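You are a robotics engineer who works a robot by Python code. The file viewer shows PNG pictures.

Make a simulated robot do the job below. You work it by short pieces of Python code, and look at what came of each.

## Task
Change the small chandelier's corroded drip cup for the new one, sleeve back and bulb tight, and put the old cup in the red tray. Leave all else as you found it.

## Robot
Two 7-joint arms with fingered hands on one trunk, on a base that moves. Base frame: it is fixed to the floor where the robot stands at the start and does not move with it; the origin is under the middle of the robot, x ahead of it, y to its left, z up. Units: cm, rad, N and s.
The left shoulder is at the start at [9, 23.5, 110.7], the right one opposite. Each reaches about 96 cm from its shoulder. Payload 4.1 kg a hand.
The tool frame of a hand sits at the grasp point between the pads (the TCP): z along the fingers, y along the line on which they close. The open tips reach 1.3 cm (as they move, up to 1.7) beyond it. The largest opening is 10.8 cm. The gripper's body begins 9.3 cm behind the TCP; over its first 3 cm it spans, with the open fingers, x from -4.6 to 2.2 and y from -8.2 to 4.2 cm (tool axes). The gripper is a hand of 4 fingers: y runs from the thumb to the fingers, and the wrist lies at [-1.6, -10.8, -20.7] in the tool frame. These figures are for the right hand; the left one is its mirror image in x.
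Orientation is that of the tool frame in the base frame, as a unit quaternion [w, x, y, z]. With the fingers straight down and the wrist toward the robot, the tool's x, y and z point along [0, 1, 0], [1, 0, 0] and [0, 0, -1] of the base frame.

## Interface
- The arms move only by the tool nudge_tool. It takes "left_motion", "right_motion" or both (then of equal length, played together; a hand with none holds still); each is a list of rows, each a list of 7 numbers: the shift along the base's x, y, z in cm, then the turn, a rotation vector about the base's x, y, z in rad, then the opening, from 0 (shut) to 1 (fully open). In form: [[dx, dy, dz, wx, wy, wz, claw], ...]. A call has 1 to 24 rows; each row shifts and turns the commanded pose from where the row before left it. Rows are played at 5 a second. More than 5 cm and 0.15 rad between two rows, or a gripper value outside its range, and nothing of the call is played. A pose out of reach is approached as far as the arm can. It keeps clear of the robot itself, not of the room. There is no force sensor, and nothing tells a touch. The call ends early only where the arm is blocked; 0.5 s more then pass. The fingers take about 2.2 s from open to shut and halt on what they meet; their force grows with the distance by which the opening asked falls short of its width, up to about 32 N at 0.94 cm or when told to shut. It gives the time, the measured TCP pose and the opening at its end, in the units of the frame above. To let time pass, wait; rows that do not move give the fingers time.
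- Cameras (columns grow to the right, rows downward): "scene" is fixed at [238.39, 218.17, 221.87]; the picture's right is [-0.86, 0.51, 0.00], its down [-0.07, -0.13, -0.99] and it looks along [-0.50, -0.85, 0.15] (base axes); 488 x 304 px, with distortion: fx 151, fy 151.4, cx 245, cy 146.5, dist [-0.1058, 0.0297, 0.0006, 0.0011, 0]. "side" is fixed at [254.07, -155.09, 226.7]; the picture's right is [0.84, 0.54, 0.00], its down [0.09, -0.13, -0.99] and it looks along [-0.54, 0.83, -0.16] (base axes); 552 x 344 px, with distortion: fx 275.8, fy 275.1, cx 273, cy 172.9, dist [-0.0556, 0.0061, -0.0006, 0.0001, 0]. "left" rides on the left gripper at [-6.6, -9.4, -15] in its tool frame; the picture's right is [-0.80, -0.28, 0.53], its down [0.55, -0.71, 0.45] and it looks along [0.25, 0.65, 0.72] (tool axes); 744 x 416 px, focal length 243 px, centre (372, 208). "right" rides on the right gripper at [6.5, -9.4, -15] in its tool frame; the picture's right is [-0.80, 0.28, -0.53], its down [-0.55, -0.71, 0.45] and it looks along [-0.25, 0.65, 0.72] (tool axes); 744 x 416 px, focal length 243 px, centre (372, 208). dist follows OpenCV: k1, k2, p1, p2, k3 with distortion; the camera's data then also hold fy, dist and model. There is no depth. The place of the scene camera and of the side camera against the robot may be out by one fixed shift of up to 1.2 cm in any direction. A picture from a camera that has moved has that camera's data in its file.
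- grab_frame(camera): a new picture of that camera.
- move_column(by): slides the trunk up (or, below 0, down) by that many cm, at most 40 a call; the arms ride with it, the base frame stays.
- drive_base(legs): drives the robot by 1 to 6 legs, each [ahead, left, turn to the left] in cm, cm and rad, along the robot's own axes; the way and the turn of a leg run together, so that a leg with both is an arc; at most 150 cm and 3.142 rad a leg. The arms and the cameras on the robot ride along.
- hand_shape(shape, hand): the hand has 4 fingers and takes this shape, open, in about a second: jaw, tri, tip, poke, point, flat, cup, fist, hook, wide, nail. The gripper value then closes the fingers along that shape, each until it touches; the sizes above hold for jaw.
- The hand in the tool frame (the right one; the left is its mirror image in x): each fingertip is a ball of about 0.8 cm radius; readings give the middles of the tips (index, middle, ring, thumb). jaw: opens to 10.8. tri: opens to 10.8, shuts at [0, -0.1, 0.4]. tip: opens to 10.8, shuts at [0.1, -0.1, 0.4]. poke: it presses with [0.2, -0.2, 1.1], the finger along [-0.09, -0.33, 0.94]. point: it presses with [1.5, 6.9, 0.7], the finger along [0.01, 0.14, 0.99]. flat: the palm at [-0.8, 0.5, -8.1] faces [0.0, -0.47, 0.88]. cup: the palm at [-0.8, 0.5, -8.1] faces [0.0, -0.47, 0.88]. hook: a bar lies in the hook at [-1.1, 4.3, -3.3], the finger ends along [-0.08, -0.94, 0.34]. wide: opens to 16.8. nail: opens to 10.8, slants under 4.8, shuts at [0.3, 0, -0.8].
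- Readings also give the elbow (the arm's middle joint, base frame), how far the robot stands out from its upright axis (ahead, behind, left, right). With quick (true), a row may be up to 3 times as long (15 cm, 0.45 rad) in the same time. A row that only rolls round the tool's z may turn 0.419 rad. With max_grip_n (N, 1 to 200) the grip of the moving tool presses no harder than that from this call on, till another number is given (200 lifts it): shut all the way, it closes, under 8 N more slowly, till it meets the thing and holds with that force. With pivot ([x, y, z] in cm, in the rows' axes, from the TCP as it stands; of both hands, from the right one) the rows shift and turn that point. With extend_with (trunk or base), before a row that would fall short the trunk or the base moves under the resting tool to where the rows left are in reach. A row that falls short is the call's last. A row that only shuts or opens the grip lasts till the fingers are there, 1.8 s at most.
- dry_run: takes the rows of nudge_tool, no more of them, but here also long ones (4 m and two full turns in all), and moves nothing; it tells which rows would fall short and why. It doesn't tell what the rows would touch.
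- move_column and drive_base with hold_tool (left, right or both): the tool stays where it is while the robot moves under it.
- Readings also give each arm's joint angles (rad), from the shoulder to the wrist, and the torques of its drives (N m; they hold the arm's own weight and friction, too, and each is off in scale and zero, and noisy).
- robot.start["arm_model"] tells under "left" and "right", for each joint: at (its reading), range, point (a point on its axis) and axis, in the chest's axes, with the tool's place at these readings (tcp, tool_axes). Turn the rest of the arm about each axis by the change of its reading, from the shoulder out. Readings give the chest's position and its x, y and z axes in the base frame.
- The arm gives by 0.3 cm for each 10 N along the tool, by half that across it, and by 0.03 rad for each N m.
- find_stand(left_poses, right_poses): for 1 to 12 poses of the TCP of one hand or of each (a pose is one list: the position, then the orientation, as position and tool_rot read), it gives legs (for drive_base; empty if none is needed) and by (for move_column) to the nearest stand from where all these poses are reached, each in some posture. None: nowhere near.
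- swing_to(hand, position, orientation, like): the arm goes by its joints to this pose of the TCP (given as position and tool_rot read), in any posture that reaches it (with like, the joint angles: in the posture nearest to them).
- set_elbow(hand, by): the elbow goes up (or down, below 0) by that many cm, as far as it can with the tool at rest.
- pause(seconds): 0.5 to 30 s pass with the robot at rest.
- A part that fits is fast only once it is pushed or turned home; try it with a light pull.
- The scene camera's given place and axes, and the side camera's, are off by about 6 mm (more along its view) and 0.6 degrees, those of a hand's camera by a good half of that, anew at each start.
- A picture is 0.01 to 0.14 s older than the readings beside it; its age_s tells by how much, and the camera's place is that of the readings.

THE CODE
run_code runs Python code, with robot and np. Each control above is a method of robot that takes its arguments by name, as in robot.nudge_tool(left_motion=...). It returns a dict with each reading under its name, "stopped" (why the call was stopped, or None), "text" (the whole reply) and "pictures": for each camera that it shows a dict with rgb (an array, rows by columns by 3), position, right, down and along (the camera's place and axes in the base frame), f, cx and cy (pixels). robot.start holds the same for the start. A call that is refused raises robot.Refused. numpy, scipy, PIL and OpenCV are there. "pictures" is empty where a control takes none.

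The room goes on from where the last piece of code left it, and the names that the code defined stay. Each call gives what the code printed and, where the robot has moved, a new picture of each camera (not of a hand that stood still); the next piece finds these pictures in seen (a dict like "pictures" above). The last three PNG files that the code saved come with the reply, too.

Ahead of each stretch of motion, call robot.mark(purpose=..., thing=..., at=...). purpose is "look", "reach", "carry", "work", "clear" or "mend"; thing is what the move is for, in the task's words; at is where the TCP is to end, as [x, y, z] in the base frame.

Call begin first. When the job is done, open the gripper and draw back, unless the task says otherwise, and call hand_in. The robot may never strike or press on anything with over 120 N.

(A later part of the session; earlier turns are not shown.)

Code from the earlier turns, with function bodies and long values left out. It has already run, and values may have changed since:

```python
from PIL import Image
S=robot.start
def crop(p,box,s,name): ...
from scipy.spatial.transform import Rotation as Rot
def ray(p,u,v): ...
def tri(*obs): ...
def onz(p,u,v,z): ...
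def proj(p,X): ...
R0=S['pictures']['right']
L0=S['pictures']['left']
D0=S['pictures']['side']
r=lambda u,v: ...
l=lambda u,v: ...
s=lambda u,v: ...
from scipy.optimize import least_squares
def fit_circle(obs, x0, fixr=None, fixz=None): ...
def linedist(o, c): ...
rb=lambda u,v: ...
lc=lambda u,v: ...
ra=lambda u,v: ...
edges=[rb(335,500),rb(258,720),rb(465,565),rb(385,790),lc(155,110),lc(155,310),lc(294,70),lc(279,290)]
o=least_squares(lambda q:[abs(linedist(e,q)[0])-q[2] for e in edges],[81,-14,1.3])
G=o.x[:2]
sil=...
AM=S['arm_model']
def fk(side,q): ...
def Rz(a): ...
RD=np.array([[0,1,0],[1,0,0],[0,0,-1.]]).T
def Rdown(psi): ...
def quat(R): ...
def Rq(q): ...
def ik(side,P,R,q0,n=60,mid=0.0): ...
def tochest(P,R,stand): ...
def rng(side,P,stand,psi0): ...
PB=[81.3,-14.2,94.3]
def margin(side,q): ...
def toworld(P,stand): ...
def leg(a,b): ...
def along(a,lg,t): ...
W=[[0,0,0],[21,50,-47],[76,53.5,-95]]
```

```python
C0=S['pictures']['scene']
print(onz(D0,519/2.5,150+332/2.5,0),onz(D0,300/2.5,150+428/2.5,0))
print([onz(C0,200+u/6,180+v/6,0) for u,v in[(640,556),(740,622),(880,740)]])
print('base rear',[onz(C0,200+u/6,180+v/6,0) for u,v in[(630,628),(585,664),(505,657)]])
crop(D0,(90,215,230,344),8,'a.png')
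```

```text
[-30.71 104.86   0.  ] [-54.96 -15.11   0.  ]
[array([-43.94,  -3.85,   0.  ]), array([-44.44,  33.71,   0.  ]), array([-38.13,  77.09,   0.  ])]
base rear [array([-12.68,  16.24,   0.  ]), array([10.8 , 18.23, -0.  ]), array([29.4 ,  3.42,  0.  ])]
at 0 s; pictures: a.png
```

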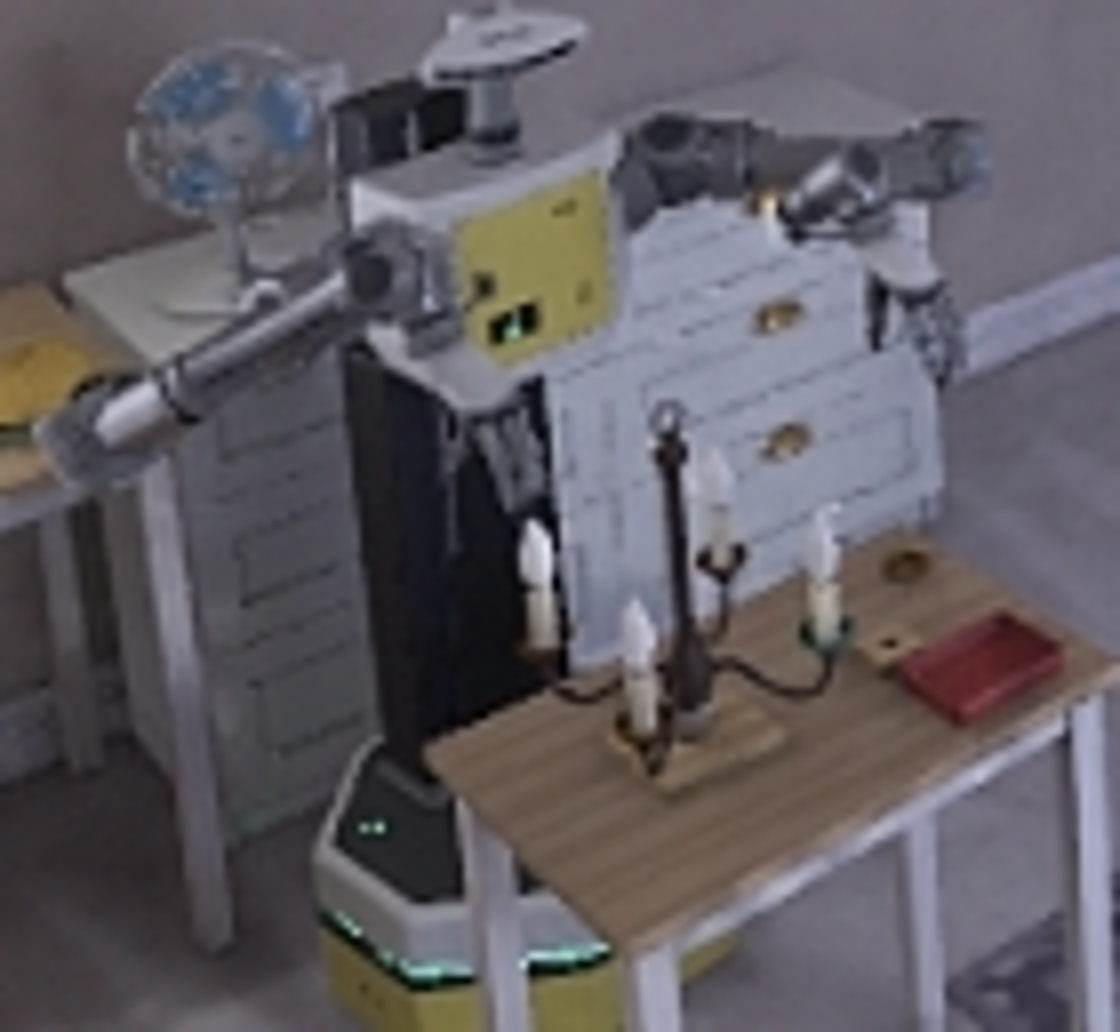

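```python
ST=dict(S)
def upd(o):
    ST.update({k:v for k,v in o.items() if k!='pictures'})
    return o
def show(o=None):
    o=o or ST
    print('t',o['clock'],'stopped',o['stopped'])
    for h in('left','right'):
        R=Rq(o[h+'_tool_rot'])
        print(' ',h,o[h+'_position'],'psi %.1f'%np.degrees(np.arctan2(R[1,1],R[0,1])),'z',np.round(R[:,2],3).tolist(),'w',o[h+'_gripper_width'],'q',o[h+'_joint angles'])
robot.mark(purpose='reach',thing='bulb over the corroded drip cup',at=[87,-10,107])
o=upd(robot.move_column(by=8));show()
o=upd(robot.drive_base(legs=[leg([0,0.1,0],[22.5,50,-46])]));show();print(o['text'])
```

```text
t 1.5 stopped None
  left [61.75, 16.61, 106.96] psi 0.0 z [-0.001, 0.001, -1.0] w 10.77 q [1.197, 1.011, -0.881, 2.231, 1.004, -1.67, 1.34]
  right [51.84, -32.1, 111.02] psi 0.0 z [-0.004, 0.001, -1.0] w 10.78 q [0.829, 1.414, -0.251, 2.077, -1.801, 1.595, -2.374]
t 4.9 stopped None
  left [77.22, 16.28, 107.12] psi -46.8 z [-0.001, 0.002, -1.0] w 10.77 q [1.197, 1.011, -0.881, 2.231, 1.005, -1.67, 1.34]
  right [34.91, -9.94, 111.11] psi -46.8 z [-0.001, 0.004, -1.0] w 10.78 q [0.829, 1.415, -0.25, 2.075, -1.799, 1.593, -2.374]
clock: 4.9
left_position: [77.22, 16.28, 107.12]
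left_tool_rot: [-0.001, 0.93, 0.368, 0.0]
left_gripper_width: 10.77
left_shape: jaw
left_fingertips: [[-0.92, 6.1, 0.39], [1.05, 6.11, 0.45], [2.82, 6.21, 0.03], [0.68, -6.15, 0.16]]
left_joint angles: [1.197, 1.011, -0.881, 2.231, 1.005, -1.67, 1.34]
left_joint torques: [19.87, 7.23, 8.29, -0.09, -1.42, -0.02, 0.17]
left_elbow: [84.69, 54.94, 116.61]
right_position: [34.91, -9.94, 111.11]
right_tool_rot: [-0.002, 0.93, 0.368, 0.0]
right_gripper_width: 10.78
right_shape: jaw
right_fingertips: [[0.91, 6.09, 0.42], [-1.0, 6.12, 0.41], [-2.76, 6.21, 0.0], [-0.69, -6.04, 0.17]]
right_joint angles: [0.829, 1.415, -0.25, 2.075, -1.799, 1.593, -2.374]
right_joint torques: [13.01, 13.02, 8.38, -0.84, 0.27, -0.67, 0.09]
right_elbow: [-3.84, -7.78, 119.12]
trunk travel left (down, up): [-68.2, 25.8]
robot x, y, heading: [22.74, 50.08, -0.822]
stands out: [69.9, 28.9, 55.7, 67.1]
chest position: [23.12, 49.39, 117.55]
chest axes: [[0.6839, -0.7296, -0.0037], [0.7296, 0.6839, 0.0016], [0.0013, -0.0038, 1.0]]
at 5 s; pictures: scene, right, left, side
```

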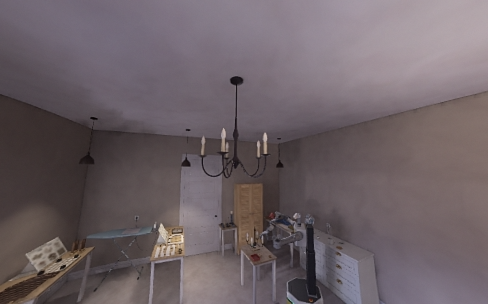

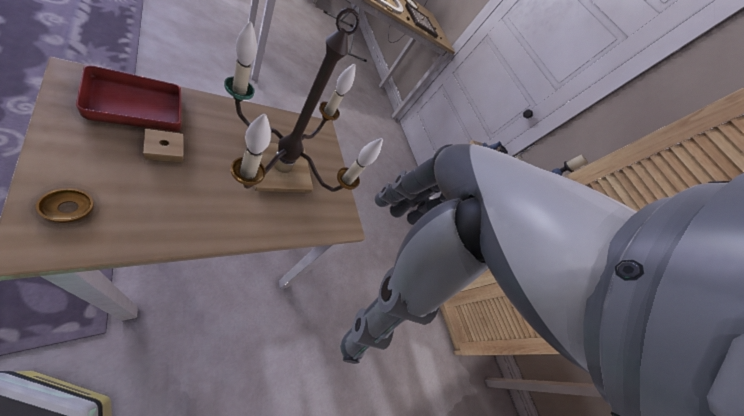

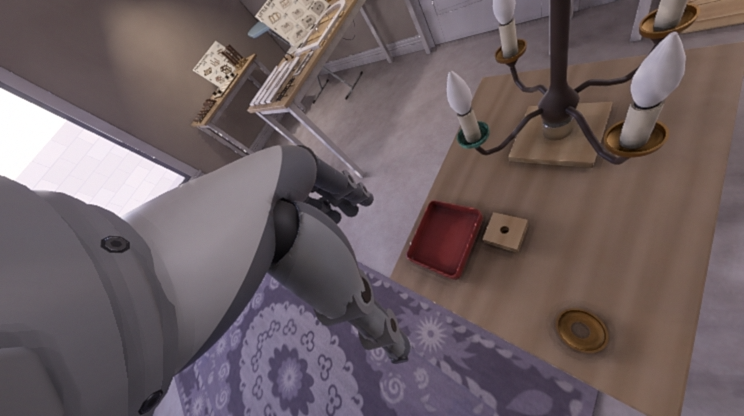

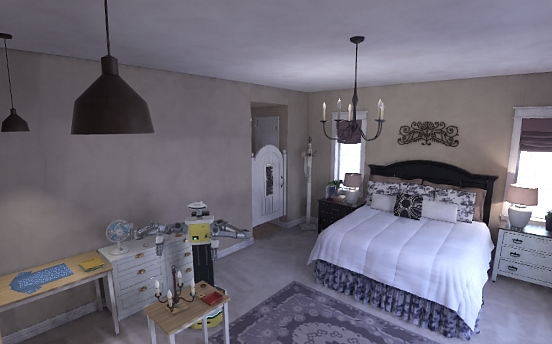

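```python
H={}
def keep(n):
    H[n]={'pics':{k:v for k,v in seen.items()},'st':dict(ST)}
keep(1)
H[0]={'pics':S['pictures'],'st':dict(S)}
x,y,h=ST['robot x, y, heading']
o=upd(robot.drive_base(legs=[leg([x,y,np.degrees(h)],[76,53.5,-94])]));show();print(o['robot x, y, heading'],o['chest position'],o['chest axes'])
```

```text
t 8.7 stopped None
  left [87.83, -9.44, 107.3] psi -94.5 z [-0.0, -0.002, -1.0] w 10.79 q [1.187, 1.009, -0.888, 2.234, 0.99, -1.663, 1.342]
  right [39.93, 4.09, 111.31] psi -94.4 z [0.004, -0.0, -1.0] w 10.78 q [0.808, 1.417, -0.248, 2.084, -1.806, 1.578, -2.37]
[76.23, 53.03, -1.65] [75.87, 52.92, 118.26] [[-0.0775, -0.997, -0.0029], [0.997, -0.0775, 0.0012], [-0.0014, -0.0028, 1.0]]
at 9 s; pictures: scene, right, left, side
```

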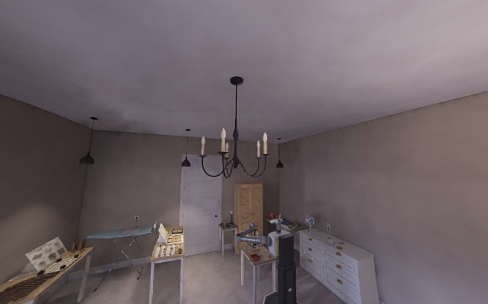

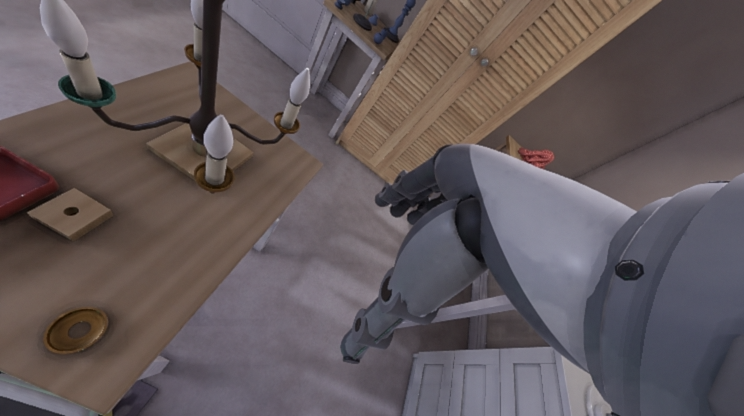

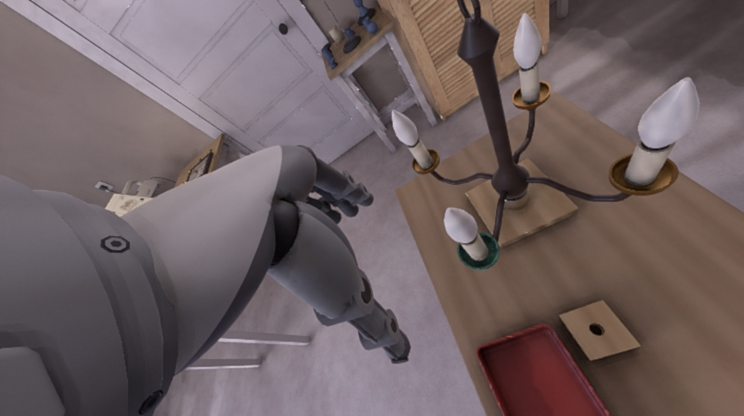

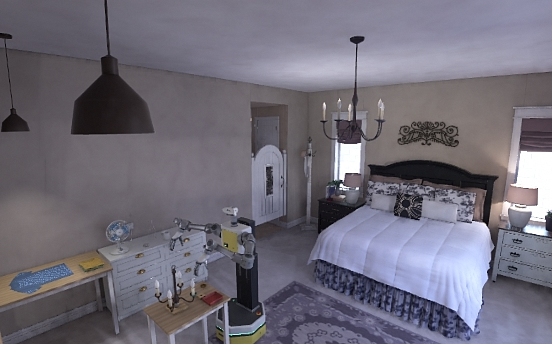

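```python
keep(2)
from PIL import ImageDraw
def circ(c,r,n=72,ax=None):
    t=np.linspace(0,2*np.pi,n+1);P=np.stack([r*np.cos(t),r*np.sin(t),0*t],1)
    if ax is not None:P=P@ax.T
    return P+np.array(c)
def view(p,box,s,curves=(),gain=1.0,ticks=True):
    a=p['rgb'].astype(float)*gain
    im=Image.fromarray(np.clip(a,0,255).astype(np.uint8)).crop(box)
    im=im.resize((int(im.width*s),int(im.height*s)),Image.BICUBIC);d=ImageDraw.Draw(im)
    for c in curves:
        c=np.array(c)
        U=(proj(p,c) if c.shape[-1]==3 else np.atleast_2d(c));U=(U-box[:2])*s
        if len(U)==1:d.ellipse([U[0,0]-2,U[0,1]-2,U[0,0]+2,U[0,1]+2],fill=(255,0,0))
        else:d.line([tuple(u) for u in U],fill=(0,255,255),width=1)
    return im
def around(p,X,w,h=None):
    u,v=proj(p,X)[0];h=h or w
    return (int(u-w/2),int(v-h/2),int(u-w/2)+w,int(v-h/2)+h)
def sheet(ims,name,cols=3):
    w=max(i.width for i in ims);h=max(i.height for i in ims);rows=-(-len(ims)//cols)
    o=Image.new('RGB',(w*min(cols,len(ims)),h*rows))
    for k,i in enumerate(ims):o.paste(i,((k%cols)*w,(k//cols)*h))
    o.save(name)
V=[(n,c) for n in(0,1,2) for c in('left','right')]
cv=[circ([*G,85.56],2.9),circ([*G,91.25],1.3),circ([*G,94.3],1.75),[[*G,100.2]]]
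sheet([view(H[n]['pics'][c],around(H[n]['pics'][c],[*G,92],100,130),5,cv,1.3) for n,c in V],'a.png')
sheet([view(H[n]['pics'][c],around(H[n]['pics'][c],[75.2,-.1,73.85],100,80),5,[circ([75.26,-.12,73.85],.78)],1.3) for n,c in V],'b.png')
```

```text
at 9 s; pictures: a.png, b.png
```

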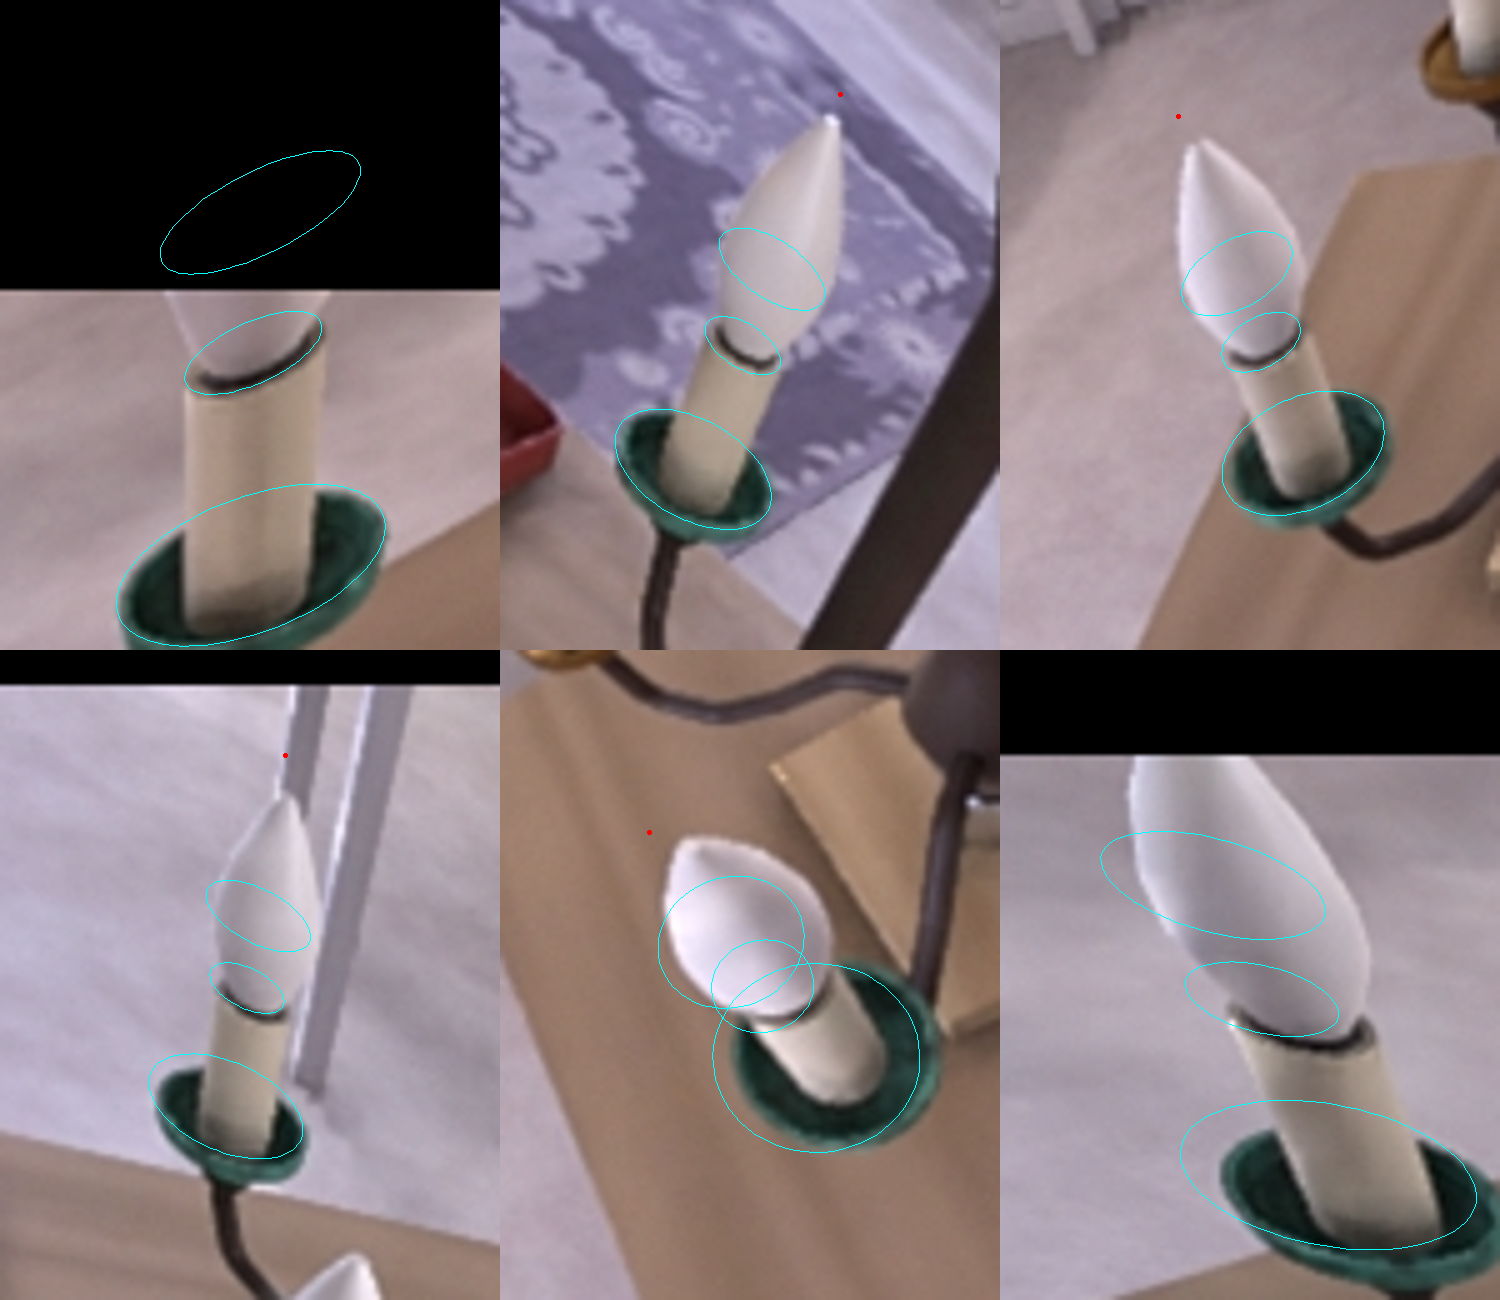

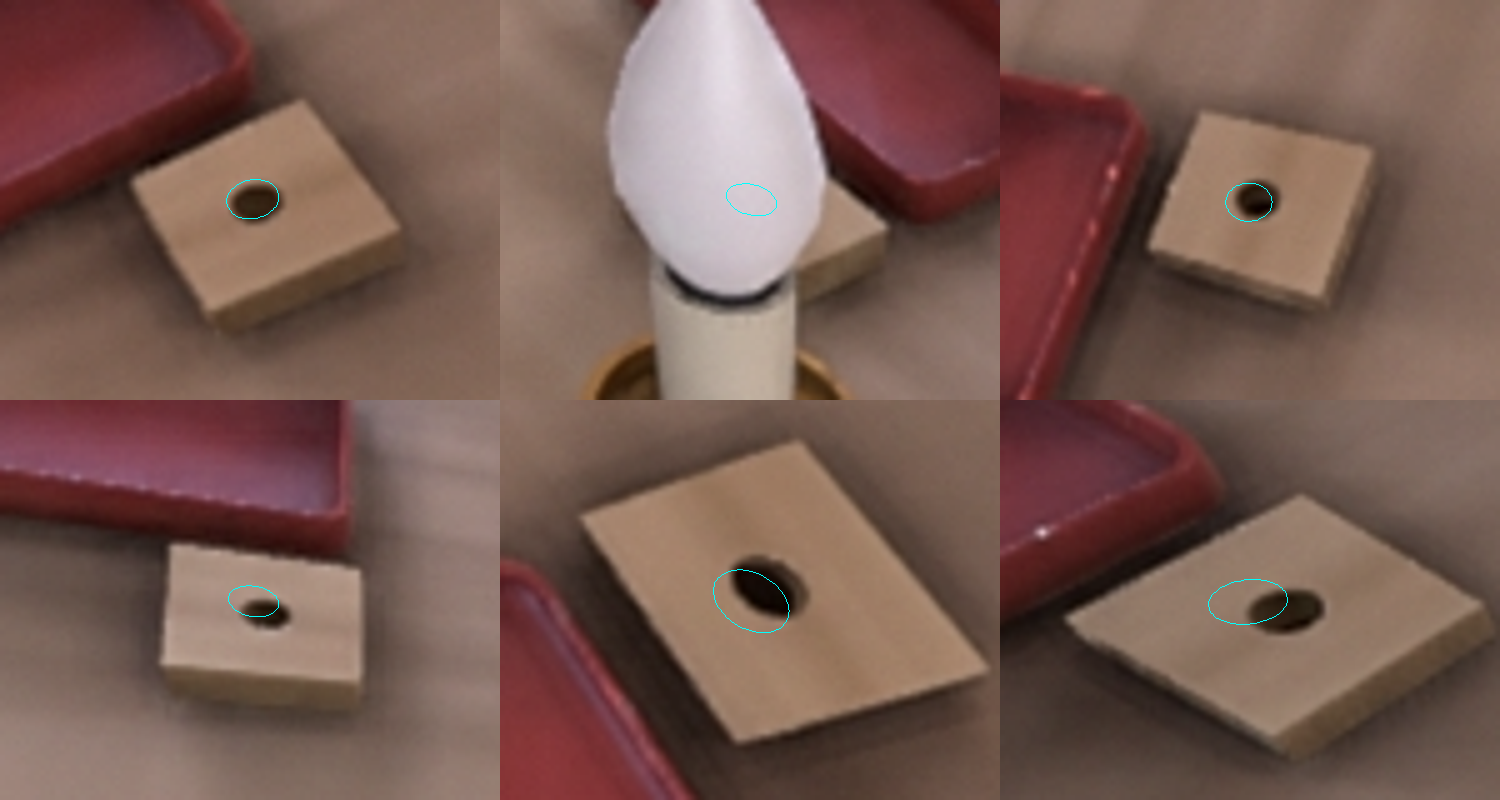

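```python
OBS={}  # (view,cam)->{name:(u,v)}
def put(n,c,name,uv): OBS.setdefault((n,c),{})[name]=np.array(uv,float)
# block picks from sheet b (cells 500x400, scale 5)
pk={0:[(130,182),(304,98),(403,226),(210,316),(256,202)],
    1:[(886,228)],
    2:[(1200,110),(1374,148),(1324,296),(1147,247),(1257,200)],
    3:[(171,544),(361,569),(363,678),(161,663),(265,614)],
    4:[(580,517),(799,439),(990,668),(738,745),(770,586)],
    5:[(1065,621),(1302,493),(1484,604),(1277,738),(1286,611)]}
LM={'b1':[78.6,2.4,73.8],'b2':[77.6,-3.6,73.8],'b3':[71.7,-2.7,73.8],'b4':[72.4,3.4,73.8],'bh':[75.2,-.1,73.8]}
for k,(n,c) in enumerate(V):
    p=H[n]['pics'][c];bx=around(p,[75.2,-.1,73.85],100,80)
    for u,v in pk[k]:
        uv=np.array([bx[0]+(u-(k%3)*500)/5,bx[1]+(v-(k//3)*400)/5])
        nm=min(LM,key=lambda a:np.linalg.norm(proj(p,LM[a])[0]-uv));put(n,c,nm,uv)
print(OBS)
print([onz(*r(*q),73.6) for q in[(778,468),(915,582),(806,703),(633,579)]])
LM.update({'s1':[77,-17.4,73.6],'s2':[74.5,-31.5,73.6],'s3':[60.7,-29.2,73.6],'s4':[63,-15.3,73.6],
 't1':[54.2,21.2,71.5],'t2':[97.8,14.5,71.5],'t3':[88.5,-46.5,71.5],'t4':[45.4,-39.9,71.5],
 'pg':[81,-14.3,99.6],'pnl':[59.7,-11.2,100],'pnr':[56.3,-31.7,100],'pfr':[76.9,-34.5,100]})
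def picksheet(names,views,name,w=40,s=6,gain=1.4):
    ims=[];meta=[]
    for n,c in views:
        p=H[n]['pics'][c]
        for a in names:
            bx=around(p,LM[a],w);im=view(p,bx,s,(),gain);ImageDraw.Draw(im).text((2,2),f'{n}{c[0]} {a}',fill=(255,255,0))
            ims.append(im);meta.append((n,c,a,bx))
    sheet(ims,name,len(names));return dict(meta=meta,cols=len(names),cell=w*s,s=s)
def take(ps,picks):
    for u,v in picks:
        i,j=int(u//ps['cell']),int(v//ps['cell']);n,c,a,bx=ps['meta'][j*ps['cols']+i]
        put(n,c,a,(bx[0]+(u-i*ps['cell'])/ps['s'],bx[1]+(v-j*ps['cell'])/ps['s']))
pa=picksheet(['s1','s2','s3','s4'],V,'a.png',36,6)
pb=picksheet(['t1','t2','t3','t4'],V,'b.png',36,6)
pc=picksheet(['pg','pnl','pnr','pfr'],V,'c.png',36,6,1.1)
```

```text
{(0, 'left'): {'b1': array([482. , 182.4]), 'b2': array([516.8, 165.6]), 'b3': array([536.6, 191.2]), 'b4': array([498. , 209.2]), 'bh': array([507.2, 186.4])}, (0, 'right'): {'b2': array([219.2, 124.6])}, (1, 'left'): {'b2': array([493., 212.]), 'b3': array([527.8, 219.6]), 'b4': array([517.8, 249.2]), 'b1': array([482.4, 239.4]), 'bh': array([504.4, 230. ])}, (1, 'right'): {'b1': array([145.2, 128.8]), 'b2': array([183.2, 133.8]), 'b3': array([183.6, 155.6]), 'b4': array([143.2, 152.6]), 'bh': array([164. , 142.8])}, (2, 'left'): {'b2': array([559. , 315.4]), 'b3': array([602.8, 299.8]), 'b4': array([641. , 345.6]), 'b1': array([590.6, 361. ]), 'bh': array([597. , 329.2])}, (2, 'right'): {'b1': array([ 27. , 213.2]), 'b2': array([ 74.4, 187.6]), 'b3': array([110.8, 209.8]), 'b4': array([ 69.4, 236.6]), 'bh': array([ 71.2, 211.2])}}
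[array([ 77.17, -17.38,  73.6 ]), array([ 75.18, -30.88,  73.6 ]), array([ 61.93, -28.62,  73.6 ]), array([ 63.36, -15.39,  73.6 ])]
at 9 s; pictures: a.png, b.png, c.png
```

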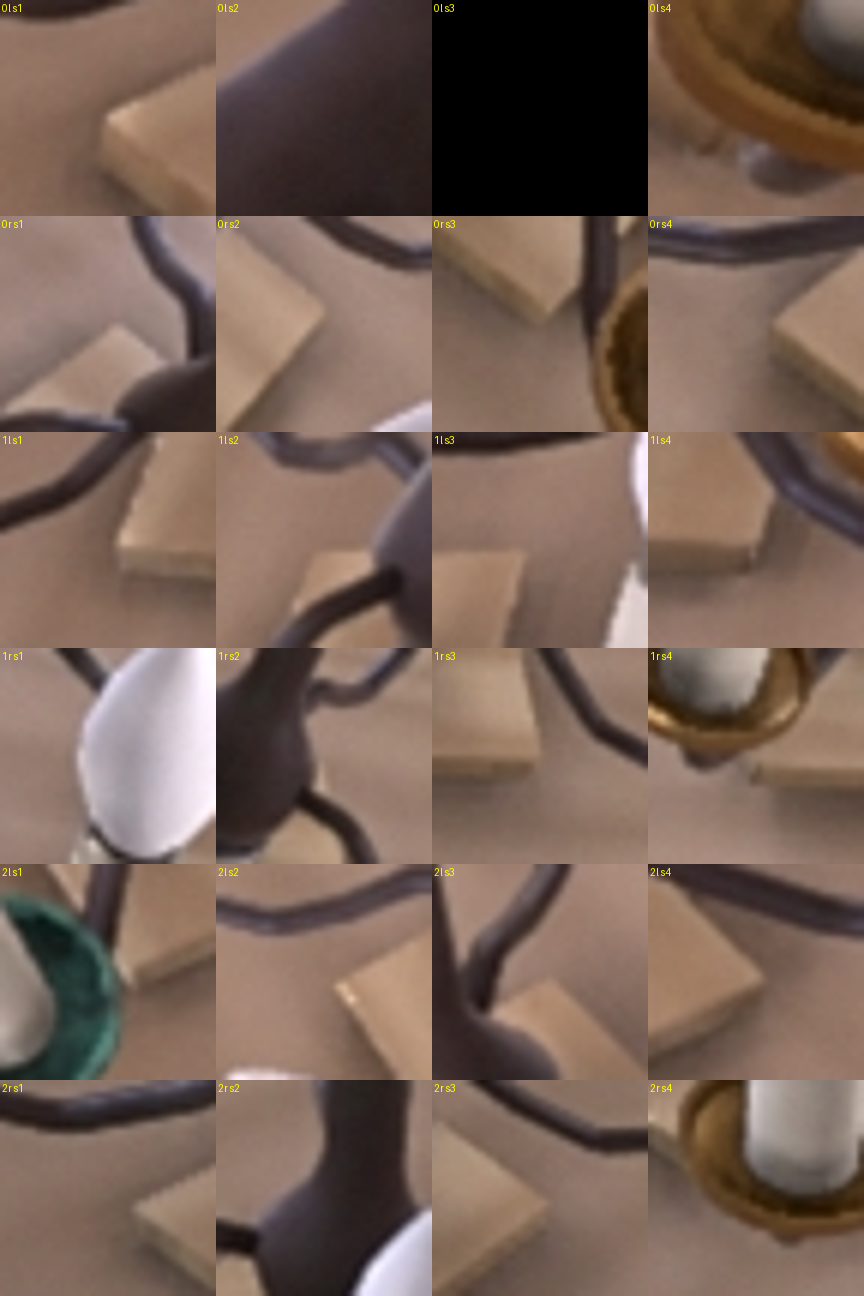

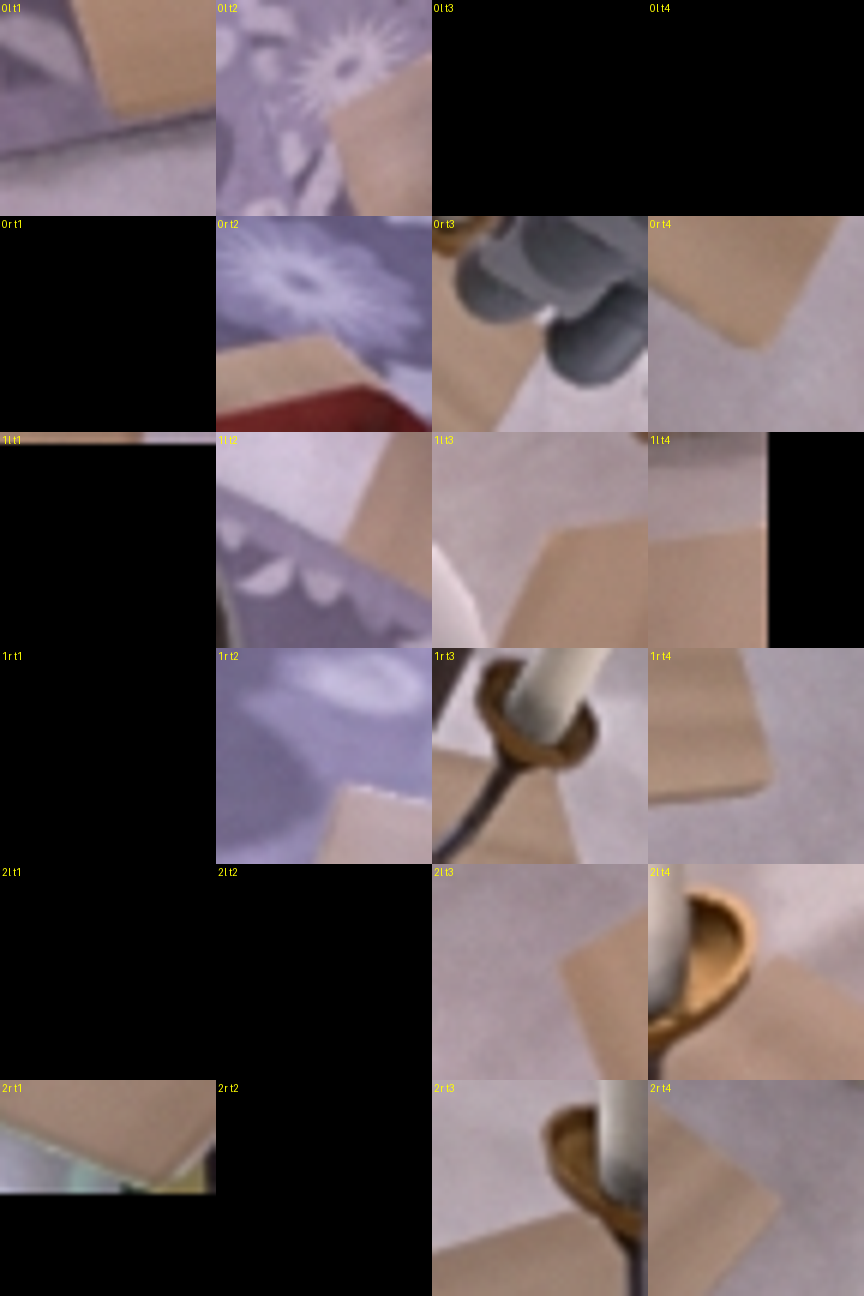

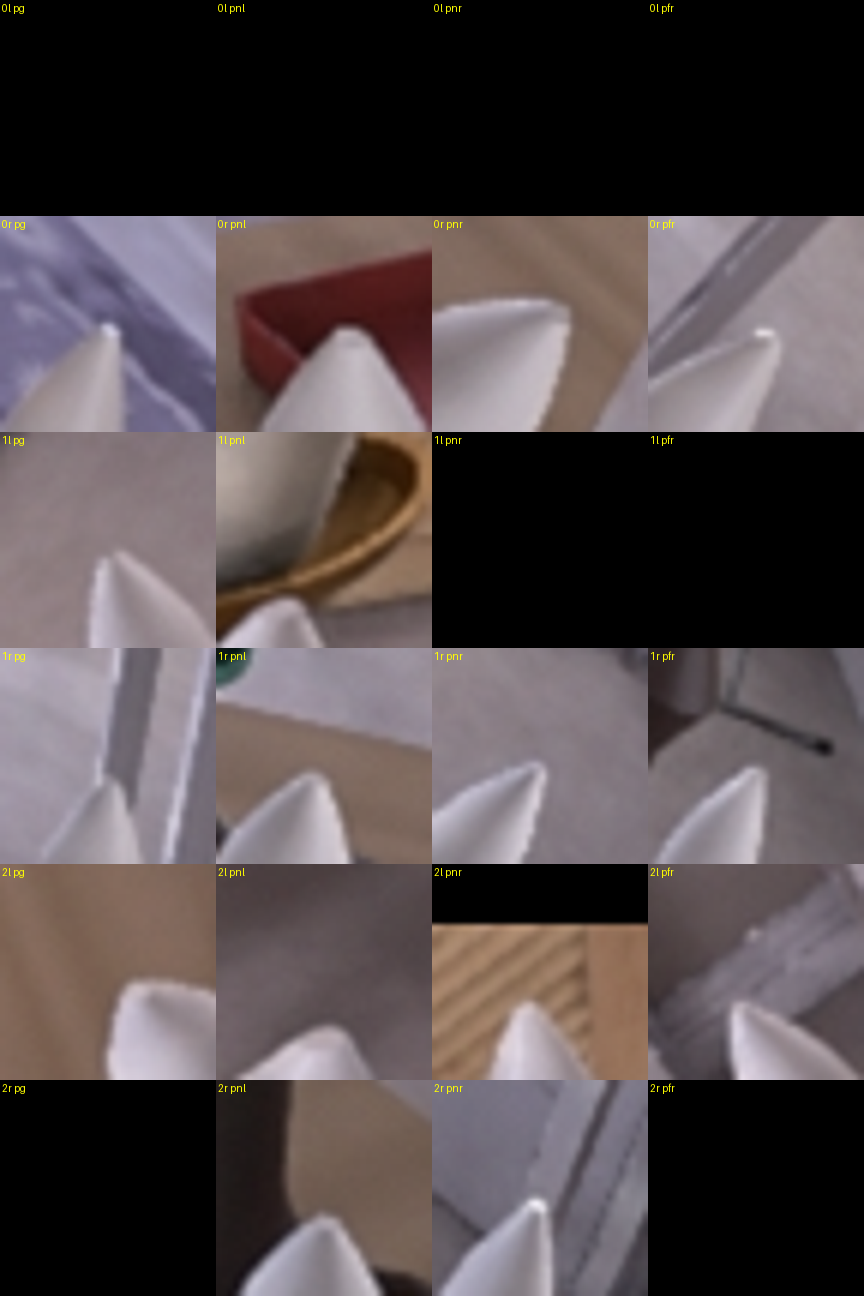

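```python
take(pa,[(105,119),(120,324),(324,314),(545,313),(775,326),(118,545),(314,552),(527,551),(752,543),(540,757),(760,765),(334,986),(555,980),(765,978),(134,1209),(550,1204)])
take(pb,[(330,113),(326,334),(767,347),(343,545),(552,531),(342,785),(774,778),(559,964),(776,954),(783,1200)])
take(pc,[(110,330),(349,336),(559,313),(768,337),(112,560),(289,608),(109,779),(315,780),(538,769),(756,773),(136,994),(330,1039),(528,1010),(742,1010),(326,1223),(537,1206)])
def adj(p,cal,vp=None,tcp=None):
    # cal: shift (cm) and turn (rad) in the camera's axes; vp: shift and turn of this view in base axes
    A=np.array([p['right'],p['down'],p['along']],float).T
    U_,_,Vt=np.linalg.svd(A);A=U_@Vt
    pos=np.array(p['position'])+A@cal[:3];A=A@Rot.from_rotvec(cal[3:6]).as_matrix()
    if vp is not None:
        Q=Rot.from_rotvec(vp[3:6]).as_matrix();c=np.array(tcp if tcp is not None else pos)
        pos=c+Q@(pos-c)+vp[:3];A=Q@A
    q=dict(p);q.update(position=pos,right=A[:,0],down=A[:,1],along=A[:,2]);return q
def bundle(odo=(.5,.005),sv=(.05,.002),verbose=True):
    views=list(OBS);names=[a for a in LM if sum(a in OBS[v] for v in views)>=2]
    def un(x):
        cal={'left':x[:6],'right':x[6:12]};od={0:x[12:15],1:x[15:18]}
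        vp=dict(zip(views,x[18:18+6*len(views)].reshape(-1,6)));L=dict(zip(names,x[18+6*len(views):].reshape(-1,3)))
        return cal,od,vp,L
    def cam(v,cal,od,vp):
        p=adj(H[v[0]]['pics'][v[1]],cal[v[1]],vp[v])
        if v[0] in od:
            o=od[v[0]];p=adj(p,np.zeros(6),np.array([o[0],o[1],0,0,0,o[2]]),[*H[v[0]]['st']['robot x, y, heading'][:2],0])
        return p
    def res(x):
        cal,od,vp,L=un(x);out=[]
        for v in views:
            p=cam(v,cal,od,vp);ns=[a for a in OBS[v] if a in L]
            out.append(((proj(p,np.array([L[a] for a in ns]))-np.array([OBS[v][a] for a in ns]))/.35).ravel())
        for c in cal.values():out.append(c/[.3,.3,.3,.006,.006,.006])
        for o in od.values():out.append(o/[odo[0],odo[0],odo[1]])
        for o in vp.values():out.append(o/np.repeat(sv,3))
        return np.concatenate(out)
    x0=np.r_[np.zeros(18+6*len(views)),np.array([LM[a] for a in names],float).ravel()]
    o=least_squares(res,x0,loss='soft_l1',f_scale=2,x_scale='jac')
    cal,od,vp,L=un(o.x);sd=np.sqrt(np.diag(np.linalg.inv(o.jac.T@o.jac)))
    cams={v:cam(v,cal,od,vp) for v in views}
    if verbose:
        print('cost',o.cost,len(o.fun)-len(x0))
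        for k,c in cal.items():print(k,c[:3],np.degrees(c[3:]))
        print('sd',sd[:3],np.degrees(sd[3:6]),sd[6:9],np.degrees(sd[9:12]))
        for k,c in od.items():print('odo',k,c[:2],np.degrees(c[2]))
        for v in views:
            e={a:np.linalg.norm(proj(cams[v],L[a])[0]-OBS[v][a]) for a in OBS[v] if a in L}
            print(v,vp[v][:3],np.degrees(vp[v][3:]),'rms %.2f'%np.sqrt(np.mean(np.square(list(e.values())))),max(e,key=e.get),round(max(e.values()),2))
        print({a:np.round(b,2).tolist() for a,b in L.items()})
    return cal,cams,L
CAL,CAMS,L=bundle(odo=(.01,.0001));print()
CAL,CAMS,L=bundle(odo=(1,.01))
```

```text
cost 35.88598835354966 88
left [-0.06 -0.12 -0.05] [-0.39  0.08  0.01]
right [-0.31  0.1  -0.11] [ 0.25 -0.17 -0.03]
sd [0.16 0.17 0.18] [0.16 0.15 0.19] [0.16 0.19 0.19] [0.16 0.14 0.18]
odo 0 [-0.  0.] -2.57375817942229e-05
odo 1 [ 0. -0.] 2.7494831666535194e-05
(0, 'left') [-0.   -0.01  0.  ] [-0.03  0.    0.06] rms 0.35 b4 0.77
(0, 'right') [-0.03  0.01 -0.05] [ 0.    0.05 -0.01] rms 0.40 s2 0.63
(1, 'left') [ 0.02 -0.02 -0.01] [ 0.04  0.08 -0.06] rms 0.39 pg 0.8
(1, 'right') [ 0.02 -0.01  0.03] [-0.09 -0.01 -0.02] rms 0.40 b3 0.93
(2, 'left') [0.   0.03 0.01] [-0.05 -0.06  0.01] rms 0.28 s4 0.43
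(2, 'right') [-0.01 -0.    0.02] [ 0.   -0.07  0.05] rms 0.21 b3 0.28
{'b1': [78.18, 2.54, 73.98], 'b2': [77.29, -3.42, 74.07], 'b3': [71.36, -2.55, 74.15], 'b4': [72.21, 3.37, 73.99], 'bh': [74.77, 0.02, 74.1], 's1': [76.76, -17.02, 73.55], 's2': [74.81, -30.86, 73.35], 's3': [60.93, -28.56, 73.6], 's4': [63.0, -15.07, 73.45], 't2': [96.81, 14.63, 71.73], 't3': [87.77, -46.04, 71.72], 't4': [44.87, -39.83, 71.71], 'pg': [80.94, -13.85, 99.31], 'pnl': [59.94, -10.75, 99.37], 'pnr': [56.86, -31.68, 99.35], 'pfr': [77.74, -34.67, 99.24]}

cost 33.45876633777871 88
left [ 0.07 -0.28 -0.04] [-0.31  0.13  0.08]
right [-0.31 -0.   -0.06] [ 0.17 -0.12  0.02]
sd [0.24 0.25 0.22] [0.18 0.16 0.2 ] [0.26 0.24 0.22] [0.17 0.14 0.19]
odo 0 [-0.14  0.17] -0.05733308426259216
odo 1 [0.19 0.05] -0.11749356783524564
(0, 'left') [ 0.01 -0.01  0.01] [-0.04 -0.04  0.07] rms 0.35 b4 0.8
(0, 'right') [-0.01  0.01 -0.03] [ 0.    0.03 -0.02] rms 0.38 s2 0.6
(1, 'left') [-0.  0. -0.] [ 0.08  0.13 -0.04] rms 0.37 pg 0.76
(1, 'right') [ 0.   -0.    0.03] [-0.06  0.02  0.02] rms 0.40 b3 0.95
(2, 'left') [ 0.  0. -0.] [-0.06 -0.07 -0.02] rms 0.28 s4 0.4
(2, 'right') [-0. -0.  0.] [-0.01 -0.07  0.02] rms 0.19 b3 0.29
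{'b1': [78.01, 2.42, 74.27], 'b2': [77.11, -3.5, 74.36], 'b3': [71.22, -2.61, 74.44], 'b4': [72.08, 3.27, 74.28], 'bh': [74.61, -0.07, 74.39], 's1': [76.54, -17.01, 73.84], 's2': [74.56, -30.77, 73.64], 's3': [60.77, -28.44, 73.89], 's4': [62.87, -15.04, 73.74], 't2': [96.56, 14.37, 72.02], 't3': [87.43, -46.09, 71.83], 't4': [44.78, -39.6, 72.01], 'pg': [80.71, -13.87, 99.44], 'pnl': [59.86, -10.73, 99.51], 'pnr': [56.73, -31.53, 99.49], 'pfr': [77.48, -34.56, 99.37]}
at 9 s; pictures: none, as the robot has not moved
```

```python
CAL,CAMS,L=bundle(odo=(.01,.0001),verbose=False);LM.update(L)
from scipy.ndimage import map_coordinates,gaussian_filter
from scipy.interpolate import PchipInterpolator as Pch
def frame(ax):
    ax=np.array(ax,float);ax/=np.linalg.norm(ax);a=np.cross([0,1,0],ax);a/=np.linalg.norm(a);return np.array([a,np.cross(ax,a),ax]).T
def silh(p,c,zs,rs,drs,F=np.eye(3)):
    # outline of a turned body whose axis runs through c along F[:,2]; zs from c
    w=F.T@(np.array(c,float)-np.array(p['position']));D=np.hypot(w[0],w[1]);ph=np.arctan2(w[1],w[0])
    k=(drs*(zs+w[2])-rs)/D;ok=np.abs(k)<1;a=np.arccos(np.clip(k,-1,1));P=[];N=[]
    for sg in(1,-1):
        t=ph+sg*a;P.append(np.stack([rs*np.cos(t),rs*np.sin(t),zs],1));N.append(np.stack([np.cos(t),np.sin(t),-drs],1))
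    return np.vstack(P)@F.T+c,np.vstack(N)@F.T,np.r_[ok,ok]
def imnormal(p,P,N):
    v=P-np.array(p['position']);T=np.cross(v,N);T/=np.linalg.norm(T,axis=1)[:,None]
    U=proj(p,P);t=proj(p,P+.01*T)-U;n=np.stack([-t[:,1],t[:,0]],1);n/=np.linalg.norm(n,axis=1)[:,None]
    n*=np.sign(np.sum(n*(proj(p,P+.01*N)-U),1))[:,None];return U,n
def findedge(p,U,n,w=2.,thr=5):
    im=p['rgb'].astype(float);s=np.arange(-w-1,w+1.01,.25);t=np.stack([-n[:,1],n[:,0]],1);pr=0
    for o in(-1,0,1):
        X=U[:,None]+s[None,:,None]*n[:,None]+o*t[:,None]
        pr=pr+np.stack([map_coordinates(im[...,c],[X[...,1]-.5,X[...,0]-.5],order=1,mode='nearest') for c in range(3)],-1)/3
    g=np.linalg.norm(pr[:,6:]-pr[:,:-6],axis=2)/1.5;ss=s[3:-3];i=g.argmax(1);off=np.zeros(len(U))
    for k in range(len(U)):
        m=(np.abs(ss-ss[i[k]])<=1);ww=np.clip(g[k,m]-.6*g[k,i[k]],0,None);off[k]=(ww*ss[m]).sum()/(ww.sum()+1e-9)
    ok=(g.max(1)>thr)&(i>0)&(i<len(ss)-1)&(U[:,0]>3)&(U[:,0]<741)&(U[:,1]>3)&(U[:,1]<413)
    return U+off[:,None]*n,ok
def edgefit(model,x0,prior=None,ws=(3,2,1.5),thr=5):
    # model(x)-> list of (pic,P,N,ok)
    x=np.array(x0,float)
    for w in ws:
        M=[]
        for p,P,N,ok in model(x):
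            U,n=imnormal(p,P,N);E,k=findedge(p,U,n,w,thr);M.append((E,n,k&ok))
        def res(x):
            out=[np.sum((proj(p,P)-E)*n,1)[k]/.35 for (p,P,N,_),(E,n,k) in zip(model(x),M)]
            if prior:out.append(prior(x))
            return np.concatenate(out)
        o=least_squares(res,x,loss='cauchy',f_scale=1.5,x_scale='jac');x=o.x
    return x,np.median(np.abs(o.fun))*.35,len(o.fun)
KZ=np.array([91.2,92,93,94,95,96,97,98,99]);KR=np.array([.9,1.2,1.6,1.75,1.7,1.5,1.2,.8,.35])
def m_candle(x,pics):
    c=[x[0],x[1],0];f=Pch(KZ,x[3:12]);zs=np.arange(91.8,98.9,.25);zz=np.arange(87.5,90.7,.25);out=[]
    for p in pics:
        out.append((p,*silh(p,c,zs,f(zs),f(zs,1))));out.append((p,*silh(p,c,zz,x[2]+0*zz,0*zz)))
    return out
x,e,n=edgefit(lambda x:m_candle(x,list(CAMS.values())),[80.94,-13.85,1.3,*KR],lambda x:(x[3:]-KR)/.3);print(x,e,n)
G=x[:2].copy();KR=x[3:].copy();RS=x[2]
def outline(p,c,kz,kr,F=np.eye(3)):
    f=Pch(kz,kr);zs=np.linspace(kz[0],kz[-1],40);P,N,ok=silh(p,c,zs,f(zs),f(zs,1),F);return [q for q in(P[:40][ok[:40]],P[40:][ok[40:]]) if len(q)>1]
sheet([view(p,around(p,[*G,92],100,130),5,outline(p,[*G,0],KZ,KR)+[circ([*G,85.4],3),circ([*G,91.],RS)],1.3) for p in CAMS.values()],'a.png')
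```

```text
[ 80.9  -13.91   1.34   0.82   1.15   1.53   1.76   1.73   1.53   1.24   0.84   0.36] 0.21967590345214227 419
at 9 s; pictures: a.png
```

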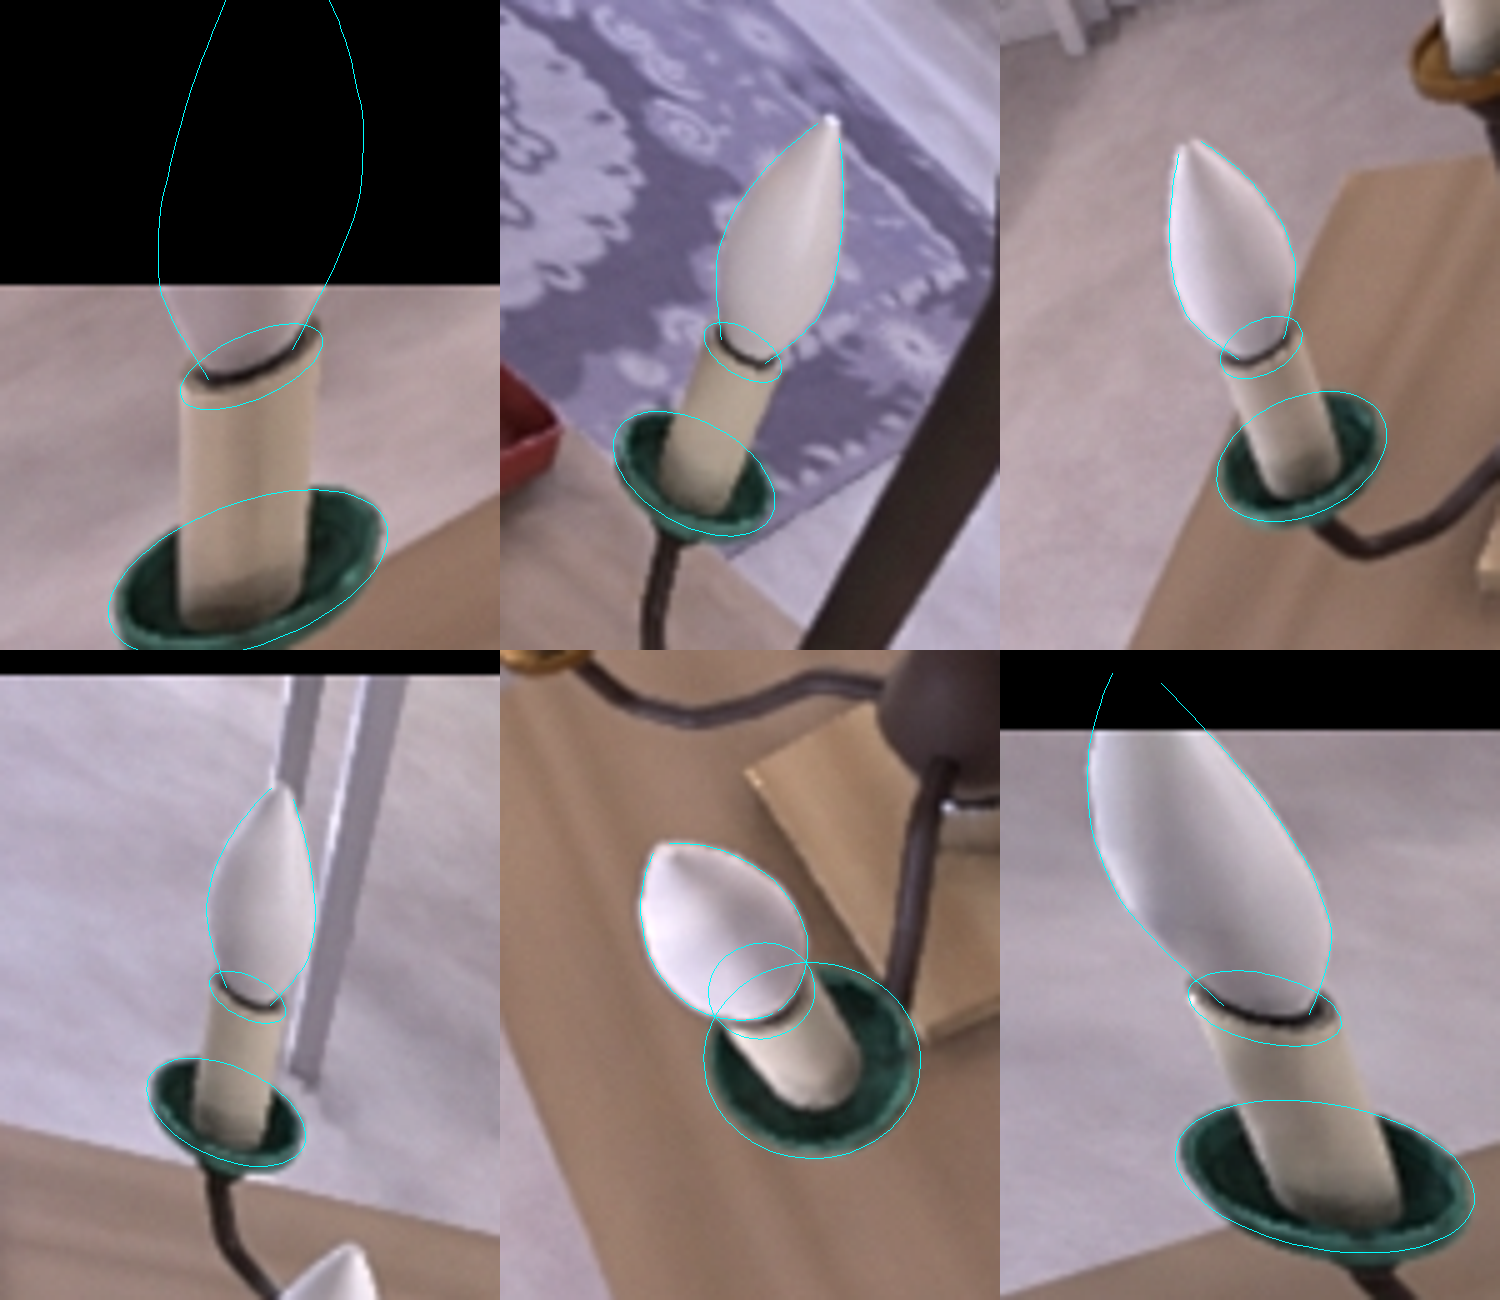

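```python
def pose(h,o=None):
    o=o or ST;return np.array(o[h+'_position'],float),Rq(o[h+'_tool_rot'])
CMD={h:[*pose(h),1.0] for h in('left','right')}
def ease(t,a=.25):
    t=np.asarray(t,float);v=1/(1-a)
    return np.where(t<a,v*t*t/(2*a),np.where(t>1-a,1-v*(1-t)**2/(2*a),v*(t-a/2)))
def mkrows(h,wps,n,a=.25,claw=None,start=None,rnd=0.):
    # wps: list of (position, R); one eased run through them, corners rounded by smoothing
    P0,R0_,c0=start or CMD[h];Ps=[P0]+[np.array(w[0],float) for w in wps];Rs=[R0_]+[w[1] for w in wps]
    rv=[Rot.from_matrix(b@a_.T).as_rotvec() for a_,b in zip(Rs,Rs[1:])]
    ln=np.array([max(np.linalg.norm(b-a_),np.linalg.norm(r_)*20,1e-6) for a_,b,r_ in zip(Ps,Ps[1:],rv)]);cs=np.r_[0,np.cumsum(ln)]
    def at(s):
        if s<0:return 2*Ps[0]-at(-s)[0],Rs[0]
        if s>cs[-1]+1e-9:return 2*Ps[-1]-at(2*cs[-1]-s)[0],Rs[-1]
        i=min(np.searchsorted(cs,s,'right')-1,len(ln)-1);f=(s-cs[i])/ln[i]
        return Ps[i]+f*(Ps[i+1]-Ps[i]),Rot.from_rotvec(rv[i]*f).as_matrix()@Rs[i]
    rows=[];Pp,Rp=P0,R0_
    c1=c0 if claw is None else claw
    for k,s in enumerate(ease(np.arange(1,n+1)/n,a)*cs[-1]):
        P,R=at(min(s,cs[-1]))
        if rnd:P=np.mean([at(s+d)[0] for d in np.linspace(-rnd,rnd,11)],0)
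        c=c1[k] if hasattr(c1,'__len__') else c0+(c1-c0)*min(1,(k+1)/max(1,.7*n))
        rows.append([*(P-Pp),*Rot.from_matrix(R@Rp.T).as_rotvec(),float(c)]);Pp,Rp=P,R
    return [[float(v) for v in r_] for r_ in rows]
def after(st,rows):
    P,R,c=st
    for r_ in rows:P=P+np.array(r_[:3]);R=Rot.from_rotvec(r_[3:6]).as_matrix()@R;c=r_[6]
    return [P,R,c]
def go(left=None,right=None,**kw):
    a={}
    if left:a['left_motion']=left
    if right:a['right_motion']=right
    o=upd(robot.nudge_tool(**a,**kw))
    for h,rows in(('left',left),('right',right)):
        if rows:
            CMD[h]=after(CMD[h],rows);P,R=pose(h)
            print(h,'meas-cmd',P-CMD[h][0],np.degrees(Rot.from_matrix(R@CMD[h][1].T).as_rotvec()))
    show(o);return o
def hold(n,c): return [[0,0,0,0,0,0,float(c)] for _ in range(n)]
def lim(rows): a=np.array(rows);return np.linalg.norm(a[:,:3],axis=1).max().round(2),np.linalg.norm(a[:,3:6],axis=1).max().round(3)
ZB=94.8
rows=mkrows('left',[([*G,102.5],Rdown(-160)),([*G,ZB],Rdown(-225)),([*G,ZB],Rdown(-135)),([*G,ZB],Rdown(-45))],24)
print(robot.dry_run(left_motion=rows)['text'])
def fakecam(h,P,R):
    p=CAMS[(2,h)];P0,R0_=pose(h,H[2]['st']);Q=R@R0_.T;q=dict(p)
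    q.update(position=np.array(P)+Q@(p['position']-P0),right=Q@p['right'],down=Q@p['down'],along=Q@p['along']);return q
for P,ps in[([62,6,98],-100),([62,6,98],-80),([60,3,104],-90),([62,6,92],-80),([62,6,95],-70)]:
    q=fakecam('right',P,Rdown(ps));print(P,ps,q['position'],proj(q,[[*G,99.3],[*G,91],[*G,85]]).round().tolist())
def tips(h,o=None):
    o=o or ST;P,R=pose(h,o);return P+np.array(o[h+'_fingertips'])@R.T
def ball(p,c,r=.8):
    return circ(c,r,36,frame(c-np.array(p['position'])))
sheet([view(CAMS[(2,h)],(310,160,440,380),5,[ball(CAMS[(2,h)],c) for c in tips(h)],1.5) for h in('left','right')],'a.png')
```

```text
every row is in reach
left fingertips at the last pose, as now bent (base frame): [[84.7, -18.8, 94.3], [86.1, -17.5, 94.3], [87.4, -16.3, 94.7], [77.2, -9.1, 94.5]]
[62, 6, 98] -100 [ 70.42  14.18 112.89] [[245.0, -8.0], [234.0, 68.0], [229.0, 106.0]]
[62, 6, 98] -80 [ 67.11  16.57 112.89] [[333.0, 29.0], [309.0, 86.0], [297.0, 116.0]]
[60, 3, 104] -90 [ 66.87  12.52 118.89] [[250.0, 56.0], [240.0, 110.0], [235.0, 138.0]]
[62, 6, 92] -80 [ 67.11  16.57 106.89] [[358.0, -29.0], [326.0, 47.0], [309.0, 86.0]]
[62, 6, 95] -70 [ 65.2   17.29 109.89] [[380.0, 26.0], [349.0, 83.0], [332.0, 113.0]]
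at 9 s; pictures: scene, side, a.png
```

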